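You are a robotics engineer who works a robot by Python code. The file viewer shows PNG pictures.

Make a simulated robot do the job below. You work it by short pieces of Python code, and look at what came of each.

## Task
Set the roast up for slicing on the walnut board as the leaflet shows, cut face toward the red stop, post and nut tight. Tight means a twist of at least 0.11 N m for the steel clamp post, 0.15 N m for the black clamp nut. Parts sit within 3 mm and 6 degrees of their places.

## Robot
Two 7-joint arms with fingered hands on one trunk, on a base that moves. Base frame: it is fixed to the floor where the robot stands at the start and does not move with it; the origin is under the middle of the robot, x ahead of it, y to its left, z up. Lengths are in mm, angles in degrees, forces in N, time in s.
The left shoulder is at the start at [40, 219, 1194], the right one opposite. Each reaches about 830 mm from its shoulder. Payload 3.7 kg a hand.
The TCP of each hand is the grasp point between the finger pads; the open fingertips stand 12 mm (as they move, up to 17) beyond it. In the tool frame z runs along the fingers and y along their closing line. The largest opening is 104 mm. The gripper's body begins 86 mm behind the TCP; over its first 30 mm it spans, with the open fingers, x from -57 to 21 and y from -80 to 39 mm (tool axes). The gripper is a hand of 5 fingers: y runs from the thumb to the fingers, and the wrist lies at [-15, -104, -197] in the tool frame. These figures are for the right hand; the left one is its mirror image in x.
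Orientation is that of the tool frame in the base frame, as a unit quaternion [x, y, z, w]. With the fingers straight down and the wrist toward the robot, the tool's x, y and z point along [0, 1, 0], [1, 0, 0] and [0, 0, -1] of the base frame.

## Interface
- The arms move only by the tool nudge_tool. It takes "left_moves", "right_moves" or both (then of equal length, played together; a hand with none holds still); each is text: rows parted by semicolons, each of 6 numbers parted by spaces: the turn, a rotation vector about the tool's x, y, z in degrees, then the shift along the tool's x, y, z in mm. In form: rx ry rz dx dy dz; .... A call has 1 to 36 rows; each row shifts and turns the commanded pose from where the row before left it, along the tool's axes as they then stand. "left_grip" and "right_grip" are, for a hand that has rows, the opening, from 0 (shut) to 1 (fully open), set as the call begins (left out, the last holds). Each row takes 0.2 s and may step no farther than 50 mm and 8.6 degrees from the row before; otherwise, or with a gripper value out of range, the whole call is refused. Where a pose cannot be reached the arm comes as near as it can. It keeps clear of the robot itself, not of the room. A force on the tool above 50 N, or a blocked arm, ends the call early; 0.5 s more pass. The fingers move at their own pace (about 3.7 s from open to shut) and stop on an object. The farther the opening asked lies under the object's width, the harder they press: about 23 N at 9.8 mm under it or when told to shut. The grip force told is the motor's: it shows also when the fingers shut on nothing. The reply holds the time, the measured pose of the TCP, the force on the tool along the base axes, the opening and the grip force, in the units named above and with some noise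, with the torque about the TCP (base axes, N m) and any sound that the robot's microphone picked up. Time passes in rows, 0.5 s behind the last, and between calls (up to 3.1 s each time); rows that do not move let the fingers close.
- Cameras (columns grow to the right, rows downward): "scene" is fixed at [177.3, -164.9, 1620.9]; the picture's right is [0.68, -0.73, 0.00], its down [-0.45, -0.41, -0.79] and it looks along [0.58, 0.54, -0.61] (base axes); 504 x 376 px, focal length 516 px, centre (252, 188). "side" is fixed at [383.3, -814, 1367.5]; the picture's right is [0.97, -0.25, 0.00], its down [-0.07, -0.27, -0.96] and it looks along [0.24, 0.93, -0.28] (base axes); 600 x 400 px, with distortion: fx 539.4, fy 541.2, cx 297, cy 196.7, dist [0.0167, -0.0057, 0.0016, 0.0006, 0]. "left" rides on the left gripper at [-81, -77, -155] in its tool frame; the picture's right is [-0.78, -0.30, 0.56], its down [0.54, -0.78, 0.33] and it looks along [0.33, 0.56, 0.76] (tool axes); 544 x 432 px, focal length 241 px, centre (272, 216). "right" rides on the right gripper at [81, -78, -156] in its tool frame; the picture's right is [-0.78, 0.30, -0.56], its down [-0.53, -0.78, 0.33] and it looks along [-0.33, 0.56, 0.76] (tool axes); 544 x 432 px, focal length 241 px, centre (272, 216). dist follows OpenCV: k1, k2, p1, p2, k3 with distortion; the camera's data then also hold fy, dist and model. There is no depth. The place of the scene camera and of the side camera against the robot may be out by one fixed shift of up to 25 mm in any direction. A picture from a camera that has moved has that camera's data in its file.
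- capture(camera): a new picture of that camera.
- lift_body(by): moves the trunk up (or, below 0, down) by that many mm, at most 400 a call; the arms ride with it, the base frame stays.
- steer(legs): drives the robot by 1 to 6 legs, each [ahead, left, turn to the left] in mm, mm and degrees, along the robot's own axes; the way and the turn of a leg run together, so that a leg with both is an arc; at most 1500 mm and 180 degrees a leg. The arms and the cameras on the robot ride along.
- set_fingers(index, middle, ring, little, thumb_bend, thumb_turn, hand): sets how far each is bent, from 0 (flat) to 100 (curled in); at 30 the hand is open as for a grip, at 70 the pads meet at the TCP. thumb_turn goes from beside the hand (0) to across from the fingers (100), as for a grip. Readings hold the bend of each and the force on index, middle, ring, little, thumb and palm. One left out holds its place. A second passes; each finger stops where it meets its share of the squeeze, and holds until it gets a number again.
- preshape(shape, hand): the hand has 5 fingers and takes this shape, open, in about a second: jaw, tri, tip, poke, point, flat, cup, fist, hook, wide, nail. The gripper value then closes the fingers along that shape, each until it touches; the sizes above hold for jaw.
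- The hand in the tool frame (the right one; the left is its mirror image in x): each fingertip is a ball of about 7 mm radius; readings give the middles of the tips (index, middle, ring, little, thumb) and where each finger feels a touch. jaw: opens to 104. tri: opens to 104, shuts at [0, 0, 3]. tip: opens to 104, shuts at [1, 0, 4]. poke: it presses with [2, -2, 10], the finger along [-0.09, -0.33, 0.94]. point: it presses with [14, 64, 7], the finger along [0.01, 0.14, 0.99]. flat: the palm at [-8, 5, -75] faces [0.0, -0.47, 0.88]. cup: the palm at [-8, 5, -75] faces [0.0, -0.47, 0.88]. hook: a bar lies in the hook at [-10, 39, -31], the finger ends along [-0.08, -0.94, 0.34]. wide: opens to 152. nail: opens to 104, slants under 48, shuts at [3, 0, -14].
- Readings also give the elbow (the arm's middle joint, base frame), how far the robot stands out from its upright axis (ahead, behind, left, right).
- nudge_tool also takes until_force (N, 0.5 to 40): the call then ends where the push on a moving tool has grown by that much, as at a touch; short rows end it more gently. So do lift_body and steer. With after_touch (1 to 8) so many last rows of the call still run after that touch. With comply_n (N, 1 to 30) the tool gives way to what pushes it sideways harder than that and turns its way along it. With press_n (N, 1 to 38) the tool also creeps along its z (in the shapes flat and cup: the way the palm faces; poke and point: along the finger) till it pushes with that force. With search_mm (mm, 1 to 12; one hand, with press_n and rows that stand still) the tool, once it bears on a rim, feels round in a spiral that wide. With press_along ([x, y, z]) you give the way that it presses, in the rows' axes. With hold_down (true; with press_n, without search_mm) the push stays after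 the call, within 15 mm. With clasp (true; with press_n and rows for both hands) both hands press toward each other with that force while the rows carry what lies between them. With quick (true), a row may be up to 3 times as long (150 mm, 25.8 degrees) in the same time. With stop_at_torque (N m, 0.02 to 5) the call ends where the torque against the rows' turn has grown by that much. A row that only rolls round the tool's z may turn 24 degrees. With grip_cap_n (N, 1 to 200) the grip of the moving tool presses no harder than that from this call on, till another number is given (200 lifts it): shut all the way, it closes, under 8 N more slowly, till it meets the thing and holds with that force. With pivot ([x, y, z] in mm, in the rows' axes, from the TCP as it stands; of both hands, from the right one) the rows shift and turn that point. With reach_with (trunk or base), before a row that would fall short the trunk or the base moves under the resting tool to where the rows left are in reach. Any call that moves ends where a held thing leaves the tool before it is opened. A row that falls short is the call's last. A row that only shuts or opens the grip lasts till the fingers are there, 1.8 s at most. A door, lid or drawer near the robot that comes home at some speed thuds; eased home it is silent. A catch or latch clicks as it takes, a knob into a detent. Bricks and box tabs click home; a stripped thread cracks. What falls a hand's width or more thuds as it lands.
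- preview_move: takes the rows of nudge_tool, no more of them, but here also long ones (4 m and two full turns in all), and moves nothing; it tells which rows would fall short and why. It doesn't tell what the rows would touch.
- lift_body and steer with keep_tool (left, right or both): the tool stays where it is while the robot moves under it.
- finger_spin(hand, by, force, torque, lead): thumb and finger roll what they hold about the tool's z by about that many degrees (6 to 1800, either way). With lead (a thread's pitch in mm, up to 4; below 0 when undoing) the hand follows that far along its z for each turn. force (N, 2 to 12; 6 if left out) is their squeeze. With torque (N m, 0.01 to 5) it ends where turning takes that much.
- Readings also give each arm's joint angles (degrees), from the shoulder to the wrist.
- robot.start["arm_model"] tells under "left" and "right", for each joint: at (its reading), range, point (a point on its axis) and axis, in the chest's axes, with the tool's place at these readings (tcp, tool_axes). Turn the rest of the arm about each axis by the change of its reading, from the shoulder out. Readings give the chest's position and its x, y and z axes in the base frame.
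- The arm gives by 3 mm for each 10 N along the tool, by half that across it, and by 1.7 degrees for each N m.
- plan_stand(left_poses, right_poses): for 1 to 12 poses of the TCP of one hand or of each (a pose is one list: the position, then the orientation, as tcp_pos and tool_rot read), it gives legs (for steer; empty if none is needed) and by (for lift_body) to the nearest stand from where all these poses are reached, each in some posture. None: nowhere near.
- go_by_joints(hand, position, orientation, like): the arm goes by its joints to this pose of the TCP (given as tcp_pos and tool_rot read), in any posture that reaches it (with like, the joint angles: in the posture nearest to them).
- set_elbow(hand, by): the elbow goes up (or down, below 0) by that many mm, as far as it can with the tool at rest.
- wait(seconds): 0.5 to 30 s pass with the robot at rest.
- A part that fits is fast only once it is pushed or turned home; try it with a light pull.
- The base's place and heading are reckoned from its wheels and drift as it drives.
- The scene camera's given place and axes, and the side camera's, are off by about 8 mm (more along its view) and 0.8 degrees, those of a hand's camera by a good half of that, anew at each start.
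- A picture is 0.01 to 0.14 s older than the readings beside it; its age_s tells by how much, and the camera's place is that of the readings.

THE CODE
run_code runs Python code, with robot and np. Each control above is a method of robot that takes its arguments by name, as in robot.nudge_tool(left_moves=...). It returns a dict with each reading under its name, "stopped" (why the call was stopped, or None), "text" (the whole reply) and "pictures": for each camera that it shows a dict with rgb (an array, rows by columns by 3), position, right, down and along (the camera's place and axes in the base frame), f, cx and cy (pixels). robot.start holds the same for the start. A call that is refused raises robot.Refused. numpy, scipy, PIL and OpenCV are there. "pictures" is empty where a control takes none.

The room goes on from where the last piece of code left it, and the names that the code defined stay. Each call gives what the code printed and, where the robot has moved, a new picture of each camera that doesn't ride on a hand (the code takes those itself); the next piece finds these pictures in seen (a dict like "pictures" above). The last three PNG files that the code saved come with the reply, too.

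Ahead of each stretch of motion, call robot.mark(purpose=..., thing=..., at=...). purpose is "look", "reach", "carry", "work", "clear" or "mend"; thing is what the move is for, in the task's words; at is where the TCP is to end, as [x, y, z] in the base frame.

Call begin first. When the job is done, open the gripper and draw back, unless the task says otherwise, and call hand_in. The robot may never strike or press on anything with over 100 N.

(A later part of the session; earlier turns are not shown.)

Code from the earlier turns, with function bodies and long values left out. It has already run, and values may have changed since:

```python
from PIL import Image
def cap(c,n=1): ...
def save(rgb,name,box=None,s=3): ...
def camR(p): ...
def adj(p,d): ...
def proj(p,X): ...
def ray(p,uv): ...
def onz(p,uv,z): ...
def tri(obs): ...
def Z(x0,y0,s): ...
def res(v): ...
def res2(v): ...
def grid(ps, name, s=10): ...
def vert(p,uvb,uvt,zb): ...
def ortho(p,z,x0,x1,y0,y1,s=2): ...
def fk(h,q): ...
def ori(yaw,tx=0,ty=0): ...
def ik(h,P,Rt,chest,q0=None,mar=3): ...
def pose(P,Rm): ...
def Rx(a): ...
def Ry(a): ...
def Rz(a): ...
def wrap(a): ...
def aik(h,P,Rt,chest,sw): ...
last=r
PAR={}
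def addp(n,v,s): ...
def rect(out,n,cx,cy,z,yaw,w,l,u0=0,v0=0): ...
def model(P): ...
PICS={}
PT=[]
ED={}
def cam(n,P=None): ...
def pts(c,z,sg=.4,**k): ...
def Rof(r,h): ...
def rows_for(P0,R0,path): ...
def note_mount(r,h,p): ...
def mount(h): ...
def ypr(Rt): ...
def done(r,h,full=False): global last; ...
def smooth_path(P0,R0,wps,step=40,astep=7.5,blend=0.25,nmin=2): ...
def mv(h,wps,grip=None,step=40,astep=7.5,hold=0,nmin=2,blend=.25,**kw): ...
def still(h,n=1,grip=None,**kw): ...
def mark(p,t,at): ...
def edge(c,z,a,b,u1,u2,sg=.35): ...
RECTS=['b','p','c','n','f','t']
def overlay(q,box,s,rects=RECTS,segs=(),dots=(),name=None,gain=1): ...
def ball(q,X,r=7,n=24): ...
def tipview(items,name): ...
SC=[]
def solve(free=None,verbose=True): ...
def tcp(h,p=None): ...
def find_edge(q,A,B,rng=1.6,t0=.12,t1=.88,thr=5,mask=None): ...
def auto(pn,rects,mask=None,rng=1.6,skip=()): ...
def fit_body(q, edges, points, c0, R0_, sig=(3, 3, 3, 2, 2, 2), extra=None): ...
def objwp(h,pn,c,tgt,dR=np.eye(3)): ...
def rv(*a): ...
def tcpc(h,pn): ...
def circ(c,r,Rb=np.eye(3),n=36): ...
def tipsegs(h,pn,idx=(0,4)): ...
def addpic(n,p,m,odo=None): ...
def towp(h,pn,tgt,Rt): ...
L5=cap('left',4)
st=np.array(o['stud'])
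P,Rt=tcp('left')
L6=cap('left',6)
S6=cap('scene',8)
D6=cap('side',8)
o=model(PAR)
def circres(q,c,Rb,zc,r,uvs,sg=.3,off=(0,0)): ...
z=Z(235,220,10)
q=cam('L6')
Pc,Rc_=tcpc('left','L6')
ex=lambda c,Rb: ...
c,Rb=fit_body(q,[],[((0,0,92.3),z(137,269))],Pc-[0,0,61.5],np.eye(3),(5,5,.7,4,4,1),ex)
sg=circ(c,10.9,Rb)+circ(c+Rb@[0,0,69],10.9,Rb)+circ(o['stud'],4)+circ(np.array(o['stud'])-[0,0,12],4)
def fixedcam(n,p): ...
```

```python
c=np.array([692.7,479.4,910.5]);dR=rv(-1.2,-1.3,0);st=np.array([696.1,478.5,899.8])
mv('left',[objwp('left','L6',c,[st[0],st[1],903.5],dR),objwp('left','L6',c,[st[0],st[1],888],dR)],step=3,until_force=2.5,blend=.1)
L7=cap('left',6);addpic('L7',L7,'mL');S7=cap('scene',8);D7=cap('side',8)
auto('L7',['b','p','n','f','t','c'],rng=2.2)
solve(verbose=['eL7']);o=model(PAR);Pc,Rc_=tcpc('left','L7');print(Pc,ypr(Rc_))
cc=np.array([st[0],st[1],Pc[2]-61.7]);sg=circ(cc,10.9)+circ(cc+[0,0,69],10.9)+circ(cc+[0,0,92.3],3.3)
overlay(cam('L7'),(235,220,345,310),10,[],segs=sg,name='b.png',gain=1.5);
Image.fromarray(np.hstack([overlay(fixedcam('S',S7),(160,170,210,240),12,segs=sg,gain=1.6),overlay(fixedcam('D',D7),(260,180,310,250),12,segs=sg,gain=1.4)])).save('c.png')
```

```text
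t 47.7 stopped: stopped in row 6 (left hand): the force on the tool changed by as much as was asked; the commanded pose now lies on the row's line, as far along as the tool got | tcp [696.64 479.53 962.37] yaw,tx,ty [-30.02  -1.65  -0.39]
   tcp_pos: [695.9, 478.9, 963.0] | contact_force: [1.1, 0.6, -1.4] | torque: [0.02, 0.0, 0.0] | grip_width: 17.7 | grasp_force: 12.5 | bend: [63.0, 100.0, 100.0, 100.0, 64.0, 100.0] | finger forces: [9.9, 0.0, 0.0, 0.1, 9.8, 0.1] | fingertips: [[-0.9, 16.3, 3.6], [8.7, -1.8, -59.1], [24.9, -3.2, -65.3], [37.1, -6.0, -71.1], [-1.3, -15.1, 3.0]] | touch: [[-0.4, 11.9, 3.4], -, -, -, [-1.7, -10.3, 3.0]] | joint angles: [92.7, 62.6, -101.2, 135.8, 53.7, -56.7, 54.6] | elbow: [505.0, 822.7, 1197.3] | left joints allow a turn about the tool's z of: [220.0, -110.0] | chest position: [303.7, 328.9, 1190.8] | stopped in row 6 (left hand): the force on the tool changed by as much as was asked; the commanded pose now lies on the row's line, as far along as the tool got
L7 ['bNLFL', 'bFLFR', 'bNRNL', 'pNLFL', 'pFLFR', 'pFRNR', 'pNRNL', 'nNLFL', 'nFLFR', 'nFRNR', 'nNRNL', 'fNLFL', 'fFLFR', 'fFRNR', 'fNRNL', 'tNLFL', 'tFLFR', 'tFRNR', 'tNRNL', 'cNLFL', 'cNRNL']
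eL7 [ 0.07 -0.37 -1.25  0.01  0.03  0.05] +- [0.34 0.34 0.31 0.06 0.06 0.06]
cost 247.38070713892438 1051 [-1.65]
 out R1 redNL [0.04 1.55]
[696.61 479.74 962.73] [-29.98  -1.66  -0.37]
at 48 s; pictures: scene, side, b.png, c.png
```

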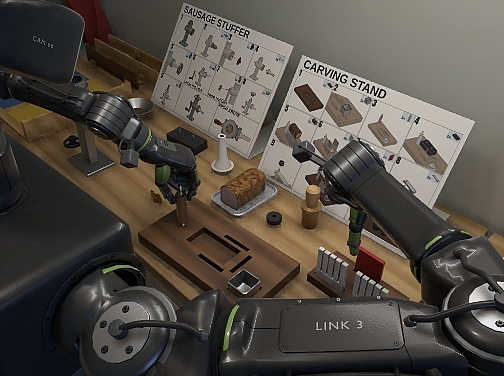

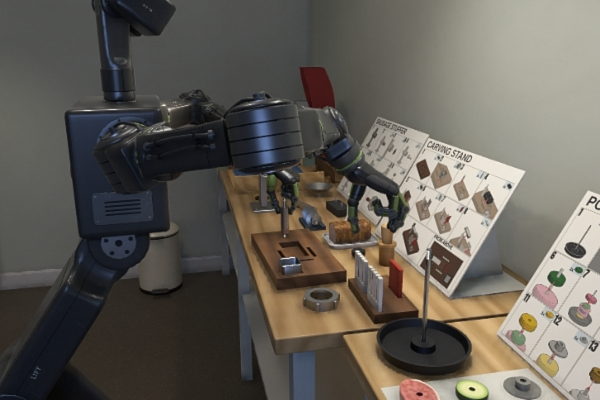

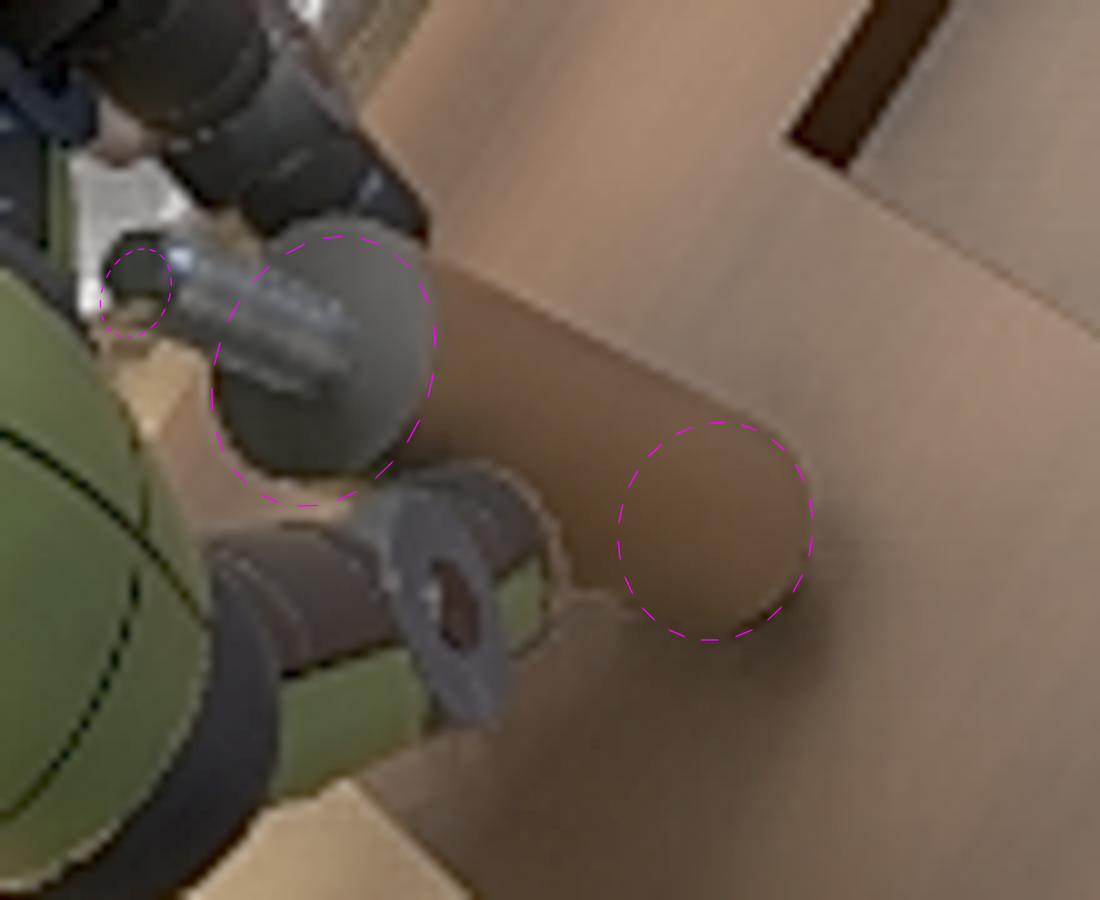

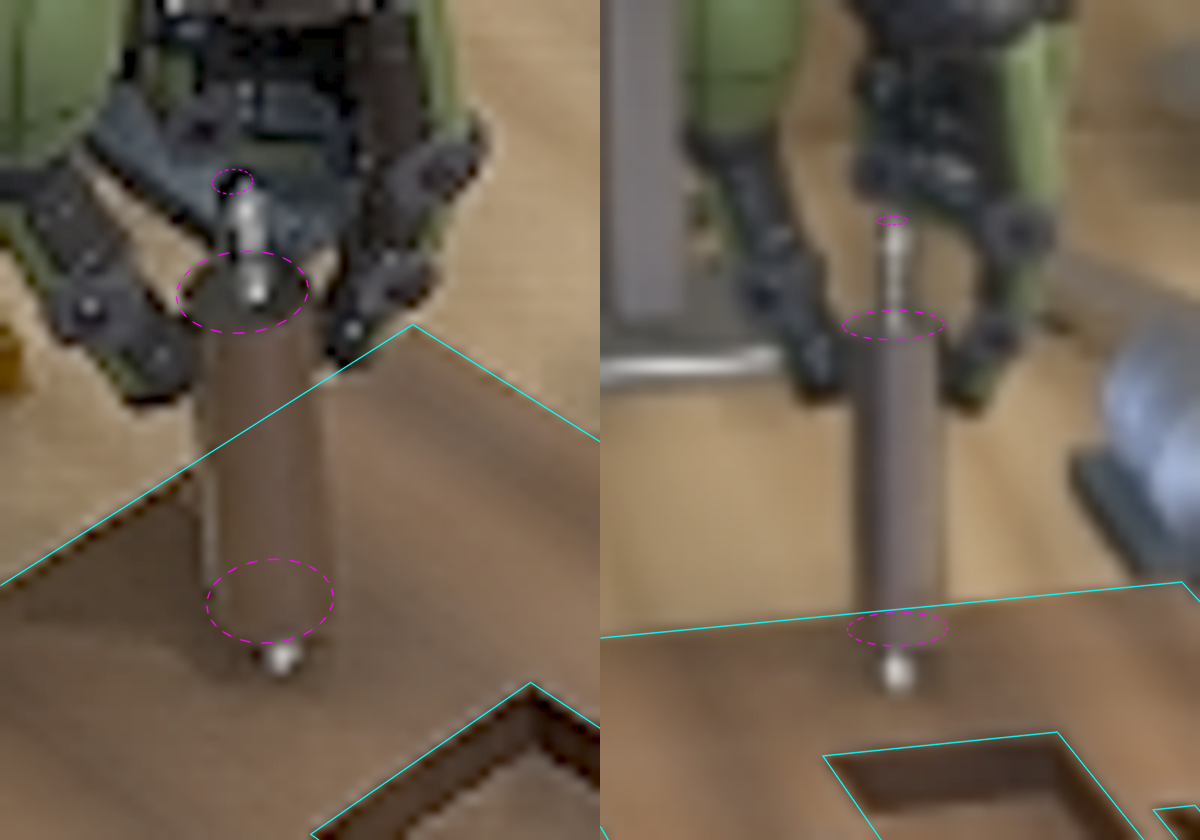

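```python
mark('work','steel clamp post',[696,478.5,950])
still('left',5,press_n=4)
def postview(name):
    p=cap('left',4);addpic(name,p,'mL');S_=cap('scene',6);D_=cap('side',6)
    auto(name,['b','p','n','f','t'],rng=2.2);solve(free=['e'+name],verbose=False);Pc,Rc_=tcpc('left',name);print(Pc,ypr(Rc_))
    cc=np.array([st[0],st[1],Pc[2]-61.7]);sg=circ(cc,10.9)+circ(cc+[0,0,69],10.9)+circ(cc+[0,0,92.3],3.3)
    overlay(cam(name),(235,220,345,310),8,[],segs=sg,name='b.png',gain=1.5);
    Image.fromarray(np.hstack([overlay(fixedcam('S',S_),(160,170,210,240),11,segs=sg,gain=1.6),overlay(fixedcam('D',D_),(260,180,310,250),11,segs=sg,gain=1.4)])).save('c.png')
PT[:]=[p for p in PT if p[:2]!=('R1','redNL')]
postview('L8')
```

```text
t 49.0 stopped: None | tcp [697.46 480.74 954.1 ] yaw,tx,ty [-30.05  -1.6   -0.34]
   tcp_pos: [697.3, 479.9, 953.5] | contact_force: [-1.0, 1.0, -0.3] | mean force: [-0.36, 0.35, -1.51] | torque: [0.01, 0.01, 0.01] | grip_width: 18.9 | grasp_force: 11.5 | bend: [64.0, 100.0, 100.0, 100.0, 64.0, 100.0] | finger forces: [10.0, 0.1, 0.0, 0.0, 11.4, 0.0] | fingertips: [[-1.5, 15.4, 3.7], [8.7, -1.8, -59.1], [24.9, -3.2, -65.3], [37.1, -6.0, -71.1], [-1.6, -16.4, 2.5]] | touch: [[-1.3, 10.5, 3.2], -, -, -, [-3.5, -10.2, 3.3]] | joint angles: [91.3, 62.5, -101.6, 135.5, 51.8, -56.2, 55.1] | elbow: [506.8, 819.7, 1194.3] | left joints allow a turn about the tool's z of: [220.0, -110.0] | chest position: [303.4, 329.1, 1190.9]
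L8 ['bNLFL', 'bFLFR', 'bNRNL', 'pNLFL', 'pFLFR', 'pFRNR', 'pNRNL', 'nNLFL', 'nFLFR', 'nFRNR', 'nNRNL', 'fNLFL', 'fFLFR', 'fFRNR', 'fNRNL', 'tNLFL', 'tFLFR', 'tFRNR', 'tNRNL']
cost 227.03955339808047 879 [-1.65]
[696.5  480.22 954.32] [-30.03  -1.6   -0.42]
at 49 s; pictures: scene, side, b.png, c.png
```

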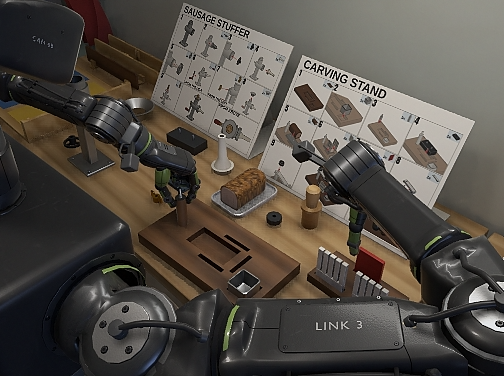

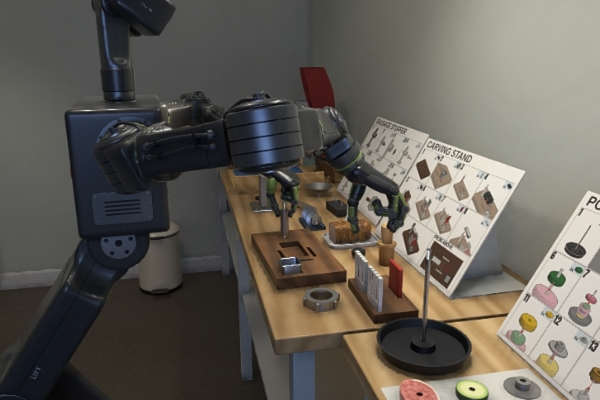

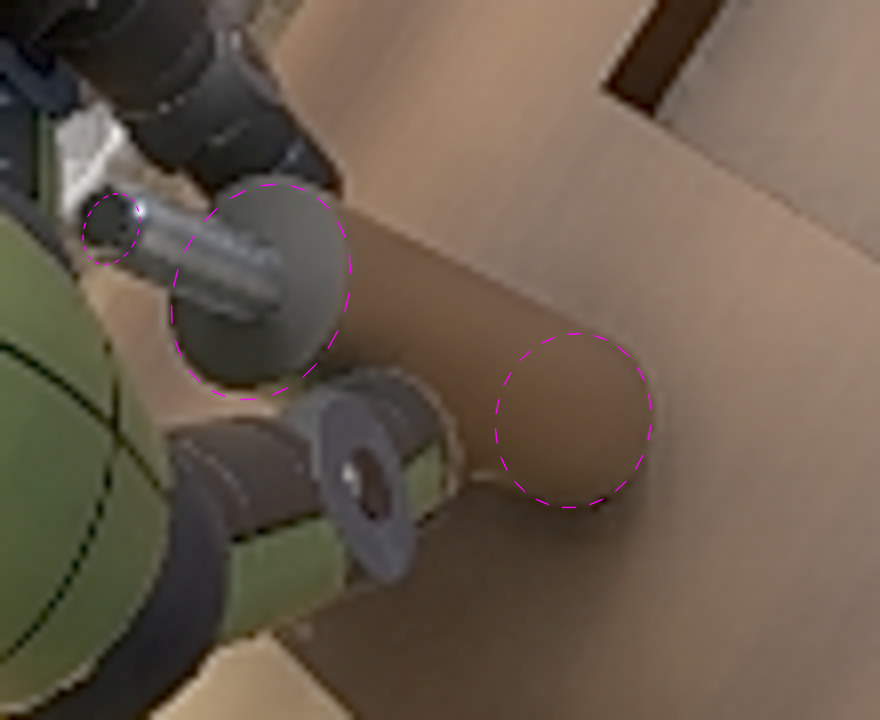

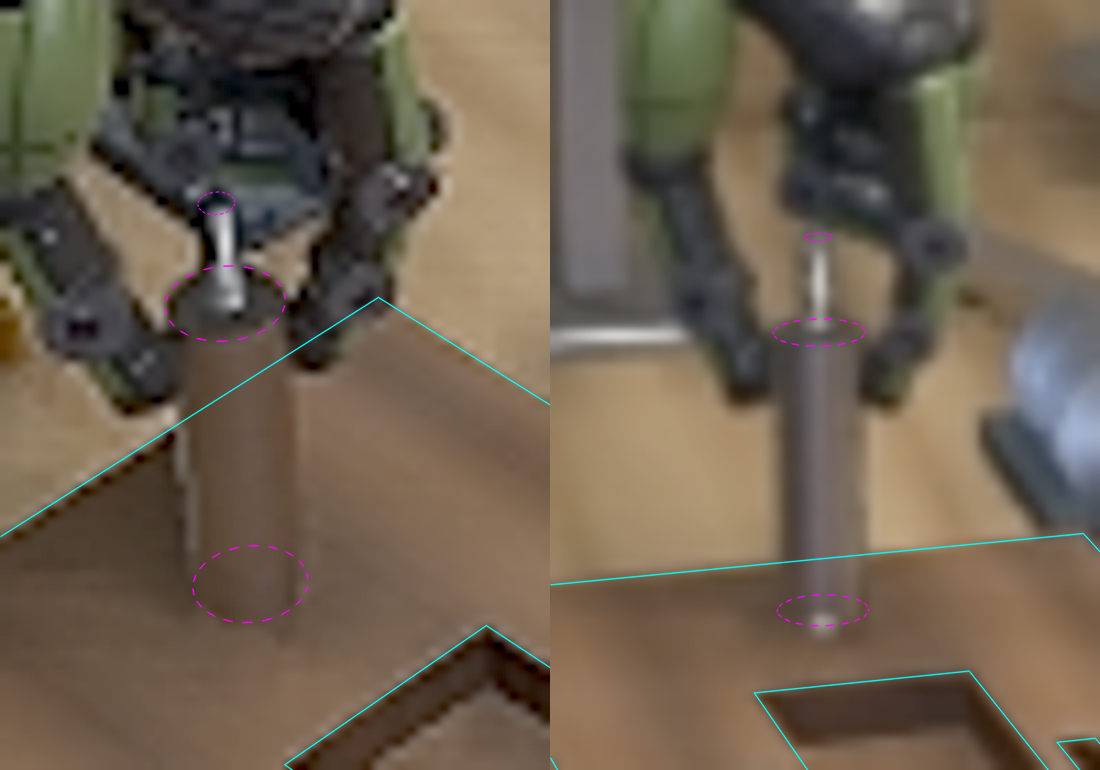

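```python
done(robot.finger_spin(hand='left',by=360,force=6,torque=0.15,lead=2),'left')
postview('L9')
```

```text
t 73.4 stopped: None | tcp [697.42 479.79 952.94] yaw,tx,ty [-30.05  -1.72  -0.35]
   tcp_pos: [696.5, 479.9, 952.2] | contact_force: [0.7, 0.2, -0.4] | torque: [-0.05, -0.01, 0.01] | grip_width: 27.3 | grasp_force: 0.2 | bend: [60.0, 96.0, 98.0, 99.0, 61.0, 100.0] | finger forces: [0.0, 0.3, 0.1, 0.1, 0.1, 0.1] | fingertips: [[-0.8, 19.3, 4.1], [8.0, -3.1, -51.5], [25.5, -4.3, -58.3], [37.3, -7.1, -65.7], [-2.2, -19.2, 3.3]] | touch: [-, [2.0, 0.3, -32.8], -, -, -] | joint angles: [90.9, 62.4, -101.7, 135.4, 51.3, -55.9, 55.2] | elbow: [505.9, 816.7, 1190.9] | chest position: [303.4, 328.8, 1190.9] | fingers rolled: 358.0 | strokes: 12
L9 ['bNLFL', 'bFLFR', 'bNRNL', 'pNLFL', 'pFLFR', 'pFRNR', 'pNRNL', 'nNLFL', 'nFLFR', 'nFRNR', 'nNRNL', 'fNLFL', 'fFLFR', 'fFRNR', 'fNRNL', 'tNLFL', 'tFLFR', 'tFRNR', 'tNRNL']
cost 231.70355669375593 917 [-1.65]
[696.96 479.75 952.45] [-30.01  -1.67  -0.36]
at 73 s; pictures: scene, side, b.png, c.png
```

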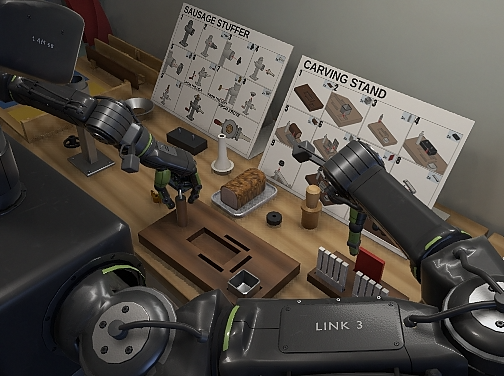

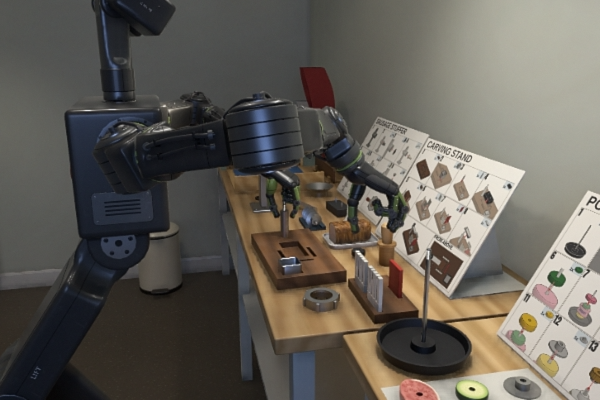

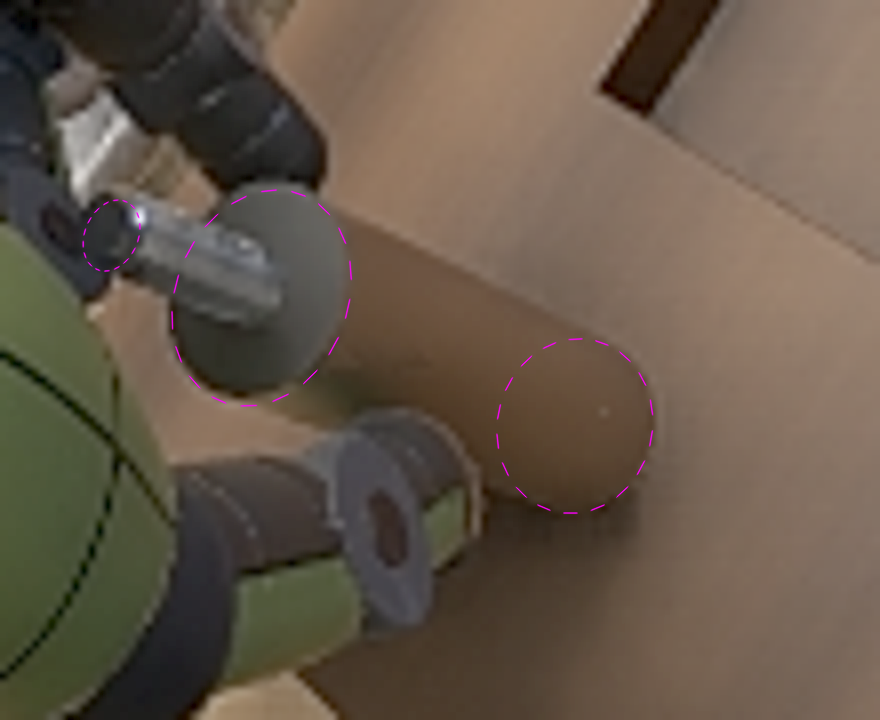

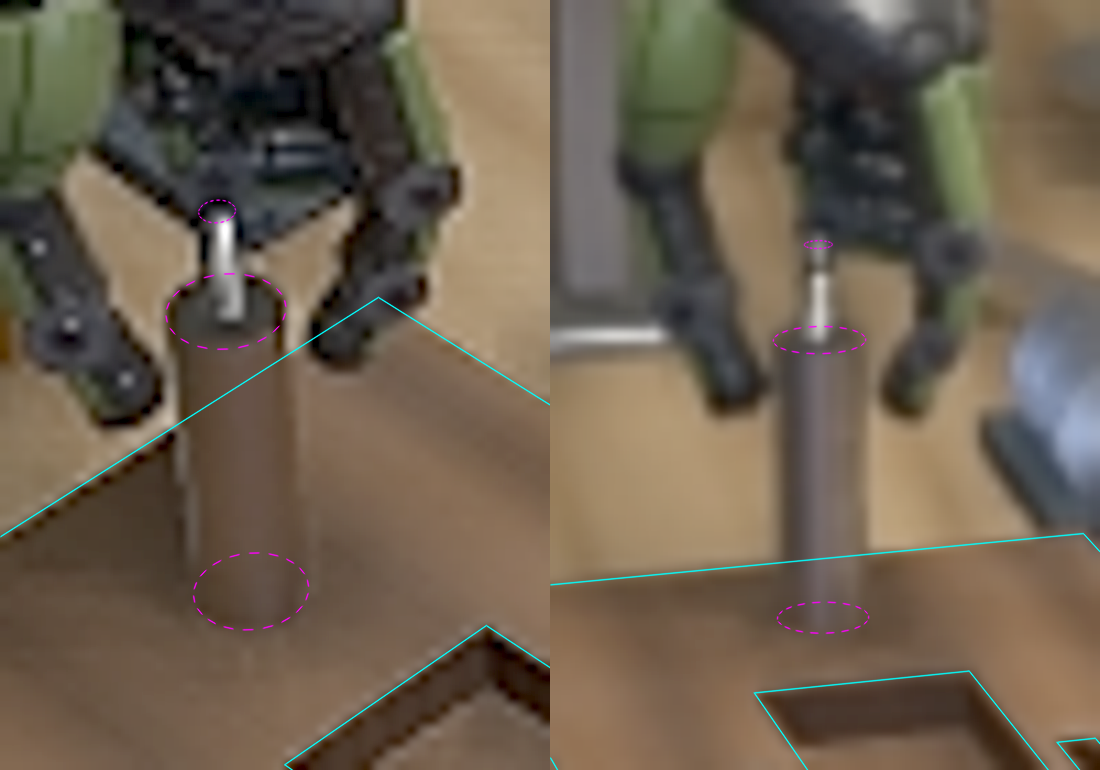

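```python
done(robot.finger_spin(hand='left',by=900,force=8,torque=0.15,lead=2),'left')
postview('L10')
```

```text
t 123.7 stopped: the grip shut on nothing | tcp [691.14 467.08 951.44] yaw,tx,ty [-177.66    0.84    2.58]
   tcp_pos: [690.4, 466.7, 950.7] | contact_force: [-2.4, -2.6, 0.1] | mean force: [-1.63, -3.32, 0.02] | torque: [0.0, -0.02, -0.01] | grip_width: 4.0 | grasp_force: 0.1 | bend: [71.0, 100.0, 100.0, 100.0, 65.0, 100.0] | finger forces: [0.0, 0.0, 0.0, 0.0, 0.0, 0.1] | fingertips: [[-2.1, 0.8, 2.9], [8.0, -3.0, -58.2], [24.9, -3.9, -65.4], [36.9, -5.9, -70.0], [1.3, -9.9, 1.3]] | joint angles: [81.4, 32.8, -84.8, 90.8, 116.0, -105.6, -116.1] | elbow: [617.4, 705.2, 1152.8] | chest position: [304.2, 327.9, 1192.3] | fingers rolled: 661.0 | strokes: 17 | stopped: the grip shut on nothing
L10 ['bFLFR', 'pFLFR', 'fFLFR', 'fNRNL', 'tFLFR']
cost 237.00144850295533 927 [-1.65]
[690.54 467.06 951.44] [-177.6     0.77    2.57]
at 124 s; pictures: scene, side, b.png, c.png
```

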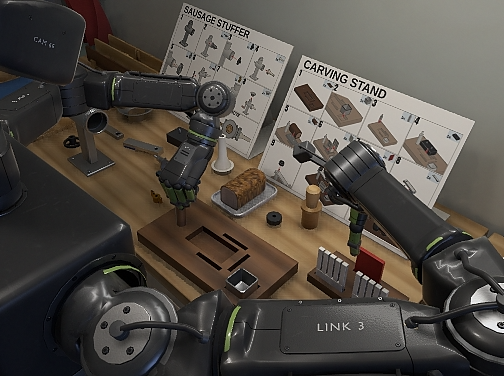

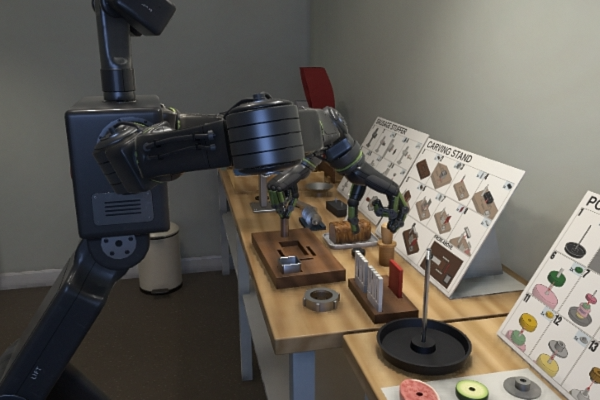

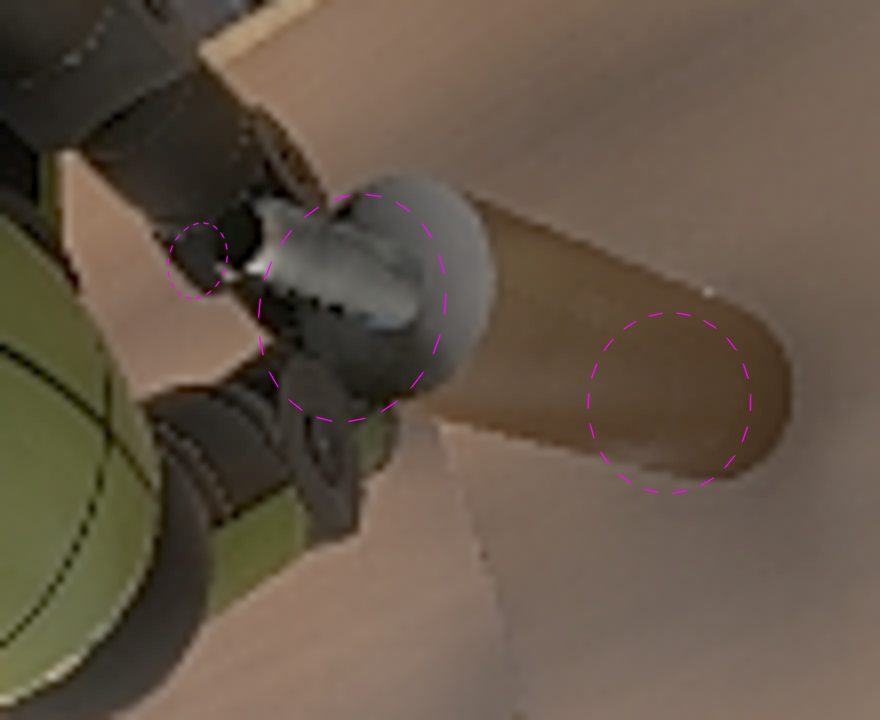

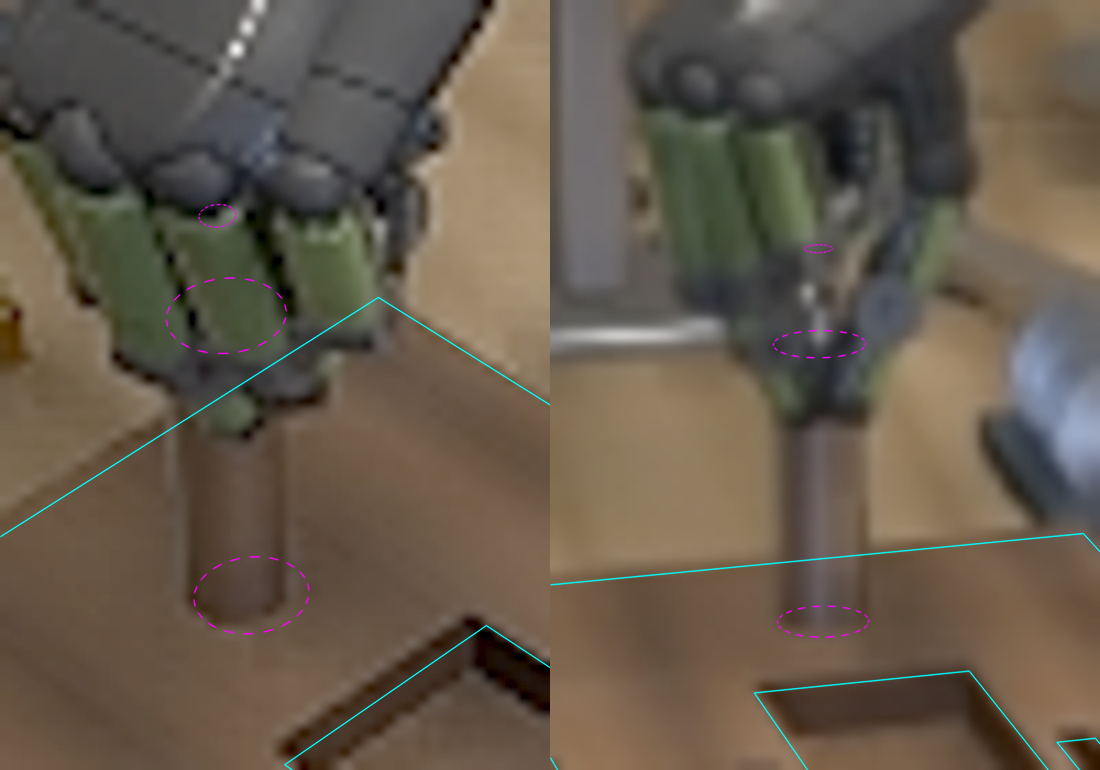

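```python
print(last['text'])
for k in [k for k in ED if k[0]=='L10']:del ED[k]
solve(verbose=['mL','mR','mS','mD','board','bdim','pock','slot','tslot','stud','zt'])
PAR['stud'][0]=100.1
ARCH=(list(PT),dict(ED),{k:v.copy() for k,v in PAR.items()})
def newepoch():
    PT.clear();ED.clear();SC.clear()
    addp('board',PAR['board'],[10,10,.15,5])
newepoch()
S10=cap('scene',8);D10=cap('side',8);PICS['S10']=(S10,'mS',None);PICS['D10']=(D10,'mD',None)
overlay(cam('L10'),(0,0,544,432),2.4,RECTS+['bk','arm'],name='a.png');
overlay(cam('S10'),(130,170,310,330),7,name='b.png',gain=1.4);
```

```text
time: 123.7
left_tcp_pos: [690.4, 466.7, 950.7]
left_tool_rot: [0.721, -0.692, 0.021, 0.01]
left_contact_force: [-2.4, -2.6, 0.1]
left_mean force: [-1.63, -3.32, 0.02]
left_torque: [0.0, -0.02, -0.01]
left_grip_width: 4.0
left_grasp_force: 0.1
left_shape: tip
left_bend: [71.0, 100.0, 100.0, 100.0, 65.0, 100.0]
left_finger forces: [0.0, 0.0, 0.0, 0.0, 0.0, 0.1]
left_fingertips: [[-2.1, 0.8, 2.9], [8.0, -3.0, -58.2], [24.9, -3.9, -65.4], [36.9, -5.9, -70.0], [1.3, -9.9, 1.3]]
left_joint angles: [81.4, 32.8, -84.8, 90.8, 116.0, -105.6, -116.1]
left_elbow: [617.4, 705.2, 1152.8]
right_tcp_pos: [786.9, 107.0, 1030.0]
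right_tool_rot: [0.724, 0.689, -0.003, 0.0]
right_contact_force: [0.8, -0.6, 0.6]
right_mean force: [-0.16, 0.02, 0.08]
right_torque: [0.02, -0.01, -0.02]
right_grip_width: 57.5
right_grasp_force: 0.0
right_shape: tri
right_bend: [48.0, 48.0, 95.0, 96.0, 48.0, 100.0]
right_finger forces: [0.0, 0.0, 0.0, 0.0, 0.0, 0.0]
right_fingertips: [[9.4, 36.1, 3.7], [-9.4, 35.8, 4.8], [-25.5, -6.2, -56.6], [-35.9, -7.9, -61.8], [-0.4, -37.0, 3.2]]
right_joint angles: [113.7, 56.6, -111.0, 120.1, -114.6, 68.7, -107.9]
right_elbow: [519.7, -146.6, 1261.4]
trunk travel left (down, up): [-429.0, 42.0]
robot x, y, heading: [302.5, 331.7, -0.1]
stands out: [553.0, 323.0, 441.0, 546.0]
chest position: [304.2, 327.9, 1192.3]
chest axes: [[1.0, -0.0002, -0.0022], [0.0002, 1.0, 0.0011], [0.0022, -0.0011, 1.0]]
fingers rolled: 661.0
strokes: 17
stopped: the grip shut on nothing
mL [ 2.17 -1.11 -9.7  -0.01 -0.24 -0.49] +- [0.51 0.51 0.74 0.08 0.08 0.07]
mR [-3.15  1.21 -5.71  0.17 -0.08 -0.05] +- [0.45 0.44 0.75 0.08 0.08 0.07]
mS [ 3.37 -8.33  9.27 -0.7   1.15 -0.25] +- [1.92 1.66 1.44 0.09 0.1  0.08]
mD [-0.15 -0.01 -6.69  0.44  0.58  0.54] +- [2.8  2.45 3.12 0.1  0.12 0.16]
zt [859.96] +- [0.7]
board [696.69 378.42 887.91   0.25] +- [0.54 0.45 0.64 0.08]
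bdim [159.06 299.41] +- [0.21 0.38]
pock [  9.95  51.71 105.64  15.76] +- [0.1  0.11 0.15 0.68]
slot [ 37.06 -20.12   9.1   65.36  14.  ] +- [0.06 0.12 0.07 0.13 5.  ]
tslot [-65.98  57.01   9.37] +- [0.14 0.18 0.09]
stud [100.42  11.94] +- [0.3  0.45]
cost 257.25736072689324 1143 [-1.56]
at 124 s; pictures: a.png, b.png
```

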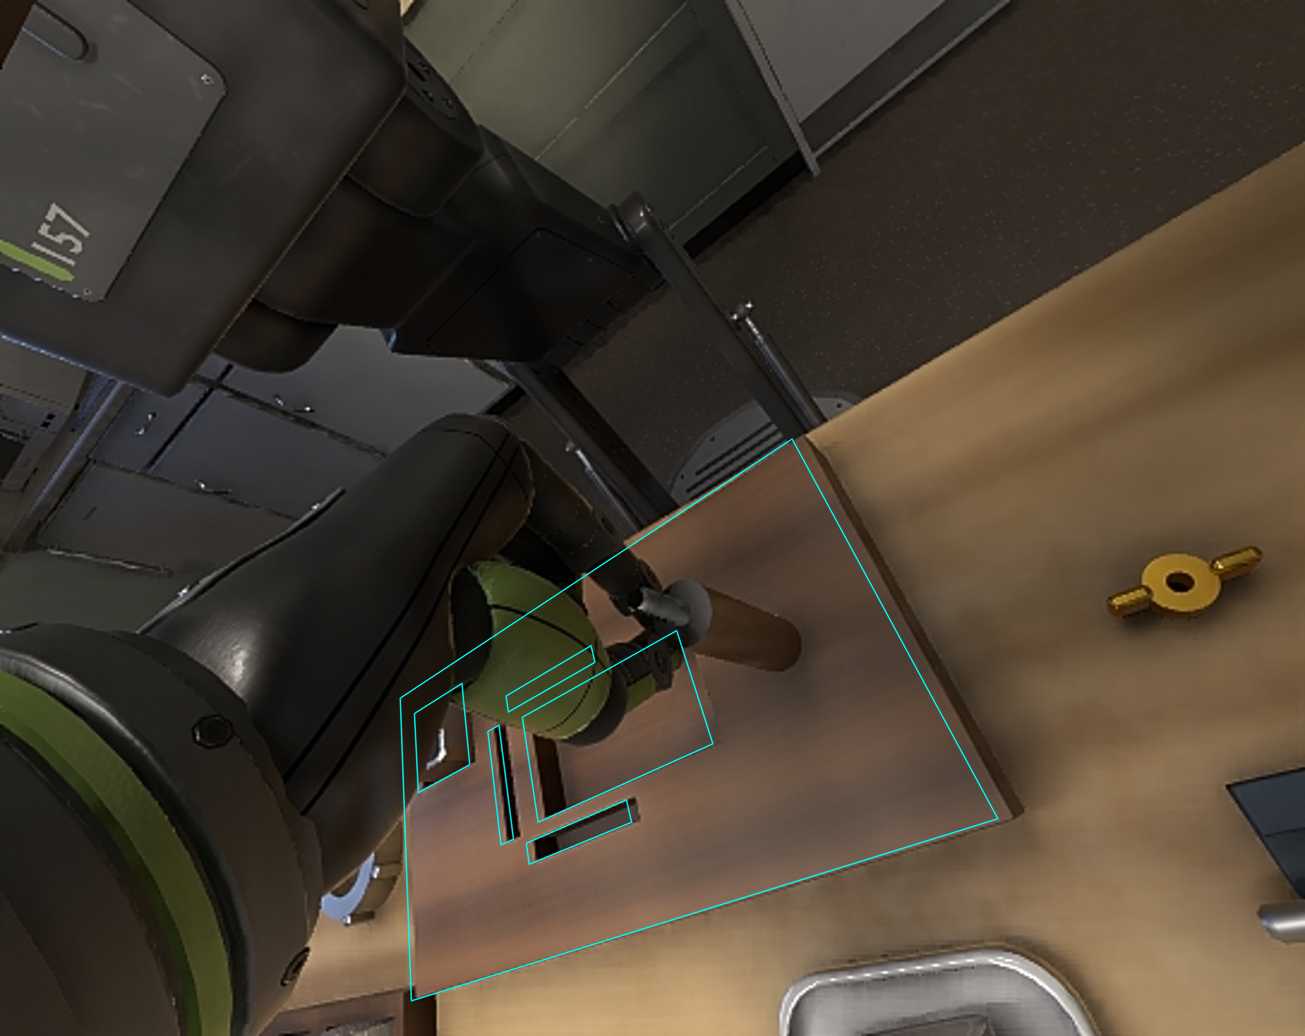

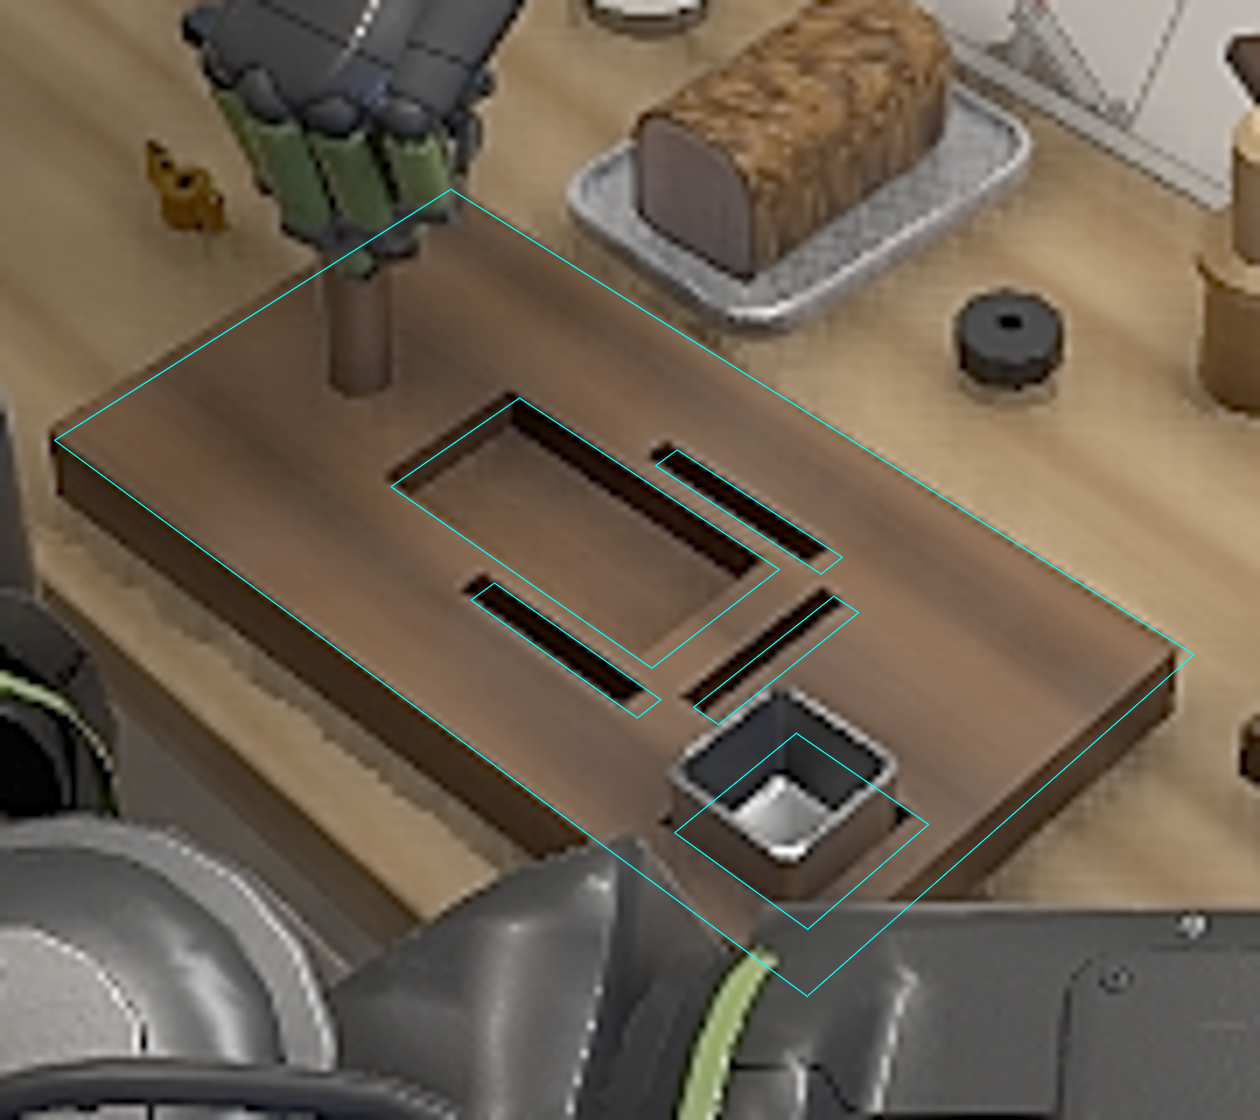

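```python
pts('L10',Z(0,0,2.4),.7,bFL=(1013,817),bNL=(797,437),fFL=(639,820),fFR=(536,861))
pts('S10',Z(130,170,7),.5,bNL=(47,432),bFR=(1178,645),pNL=(384,478),pFL=(511,390))
def boardfit(pics,rects=('b','p','n','f','t'),mask=None,rng=1.8,skip=()):
    fr=['board']+['e'+p for p in pics if 'e'+p in PAR]
    for it in range(2):
        for p in pics: auto(p,rects,mask if 'e'+p in PAR else None,rng if 'e'+p in PAR else 1.1,skip)
        solve(free=fr,verbose=it==1)
solve(free=['board','eL10'])
LM=[[(0,240),(180,165),(225,175),(285,240),(300,290),(250,318),(130,432),(0,432)]]
boardfit(['L10','S10'],mask=LM);o=model(PAR);st=np.array(o['stud']);print(st)
z=Z(235,220,8);q=cam('L10')
for zz in(955,957,959):
    print(zz,np.array(circres(q,np.array([st[0],st[1],zz]),np.eye(3),0,10.9,[z(*u) for u in[(410,173),(465,197),(495,275),(480,345),(440,390)]],1)))
for zz in(886,888,890):
    print(zz,np.array(circres(q,np.array([st[0],st[1],zz]),np.eye(3),0,10.9,[z(*u) for u in[(760,315),(792,385),(770,455),(720,478)]],1)))
mark('mend','steel clamp post',[st[0],st[1],950])
P,Rt=tcp('left')
mv('left',[(P+Rt@[5,0,-6],Rt),(P+Rt@[4,0,-55],Rt),([st[0],st[1],1015],ori(-30))],grip=40,step=25,astep=8,blend=.12)
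done(robot.preshape(shape='tri',hand='left'),'left')
L11=cap('left',6);addpic('L11',L11,'mL');boardfit(['L11'],mask=LM,rng=2.2);o=model(PAR);st=np.array(o['stud']);print(st)
cc=np.array([st[0],st[1],887.9]);sg=circ(cc,10.9)+circ(cc+[0,0,69],10.9)+circ(cc+[0,0,92.3],3.3)
overlay(cam('L11'),(235,200,365,320),8,segs=sg,name='b.png',gain=1.5);
```

```text
board [697.11 382.7  887.91   0.2 ] +- [0.48 0.47 0.15 0.17]
eL10 [-0.14 -0.22  0.91  0.02  0.06 -0.02] +- [0.4  0.39 0.41 0.07 0.07 0.08]
cost 4.706611325289553 26 []
L10 ['bNLFL', 'bFLFR', 'bFRNR', 'bNRNL', 'pNLFL', 'pFLFR', 'fNLFL', 'fFLFR', 'fFRNR', 'fNRNL']
S10 ['bNLFL', 'bFLFR', 'bFRNR', 'bNRNL', 'pNLFL', 'pFLFR', 'pFRNR', 'pNRNL', 'nFLFR', 'nNRNL', 'fFLFR', 'fNRNL', 'tNLFL', 'tFRNR']
cost 29.727231708799575 74 []
L10 ['bNLFL', 'bFLFR', 'bFRNR', 'bNRNL', 'pNLFL', 'pFLFR', 'fNLFL', 'fFLFR', 'fFRNR', 'fNRNL']
S10 ['bNLFL', 'bFLFR', 'bFRNR', 'bNRNL', 'pNLFL', 'pFLFR', 'pFRNR', 'pNRNL', 'nFLFR', 'nNRNL', 'fFLFR', 'fNRNL', 'tNLFL', 'tFRNR']
board [697.21 383.55 887.95   0.13] +- [0.17 0.18 0.14 0.08]
eL10 [ 0.17 -0.32  1.14 -0.01  0.08  0.07] +- [0.32 0.3  0.27 0.06 0.06 0.07]
cost 30.034168780892 74 []
[696.99 483.65 899.89]
955 [ 0.98 -0.02 -1.07 -1.04 -0.73]
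957 [0.46 0.33 0.08 0.17 0.1 ]
959 [0.11 0.82 1.25 1.4  1.01]
886 [ 0.12 -0.51 -0.09 -0.29]
888 [0.36 0.31 0.66 0.02]
890 [0.68 1.13 1.42 0.4 ]
t 129.3 stopped: None | tcp [ 697.04  483.88 1015.73] yaw,tx,ty [-30.18  -0.06   0.18]
   tcp_pos: [695.8, 484.3, 1015.5] | contact_force: [-0.1, 0.5, 0.2] | torque: [0.01, 0.02, 0.01] | grip_width: 36.7 | grasp_force: 0.0 | bend: [54.0, 93.0, 95.0, 96.0, 55.0, 100.0] | finger forces: [0.0, 0.0, 0.0, 0.1, 0.0, 0.0] | fingertips: [[0.1, 27.0, 3.4], [8.3, -4.0, -47.2], [24.3, -6.7, -54.9], [35.9, -7.9, -61.1], [0.1, -28.1, 3.5]] | joint angles: [94.5, 63.0, -89.8, 135.1, 67.7, -64.8, 47.7] | elbow: [501.6, 823.5, 1204.7] | left joints allow a turn about the tool's z of: [210.0, -120.0] | chest position: [302.6, 330.6, 1191.2]
t 130.2 stopped: None | tcp [ 696.7   483.98 1015.62] yaw,tx,ty [-30.18  -0.05   0.17]
   tcp_pos: [695.5, 484.4, 1015.4] | contact_force: [0.8, -0.3, 0.1] | torque: [0.0, 0.0, 0.01] | grip_width: 95.5 | grasp_force: 0.1 | bend: [32.0, 33.0, 95.0, 96.0, 35.0, 99.0] | finger forces: [0.0, 0.1, 0.0, 0.0, 0.0, 0.0] | fingertips: [[-7.1, 55.0, 4.2], [8.7, 54.8, 4.8], [24.3, -6.7, -54.9], [35.9, -7.9, -61.1], [-0.4, -58.3, 2.1]] | joint angles: [94.5, 63.0, -89.8, 135.2, 67.7, -64.8, 47.7] | elbow: [501.6, 823.5, 1204.7] | chest position: [302.7, 330.6, 1191.2]
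L11 ['bNLFL', 'bFLFR', 'bFRNR', 'bNRNL', 'pNLFL', 'pFLFR', 'pFRNR', 'pNRNL', 'nNLFL', 'nFLFR', 'nFRNR', 'nNRNL', 'fNLFL', 'fFLFR', 'fFRNR', 'fNRNL', 'tNLFL', 'tFLFR', 'tFRNR', 'tNRNL']
cost 34.818949722865504 114 []
L11 ['bNLFL', 'bFLFR', 'bFRNR', 'bNRNL', 'pNLFL', 'pFLFR', 'pFRNR', 'pNRNL', 'nNLFL', 'nFLFR', 'nFRNR', 'nNRNL', 'fNLFL', 'fFLFR', 'fFRNR', 'fNRNL', 'tNLFL', 'tFLFR', 'tFRNR', 'tNRNL']
board [697.2  383.56 887.95   0.08] +- [0.07 0.1  0.1  0.05]
eL11 [ 0.92  0.8  -0.62 -0.14 -0.03 -0.03] +- [0.3  0.32 0.25 0.06 0.05 0.06]
cost 35.06741661609438 114 []
[697.06 483.66 899.89]
at 135 s; pictures: scene, side, b.png
```

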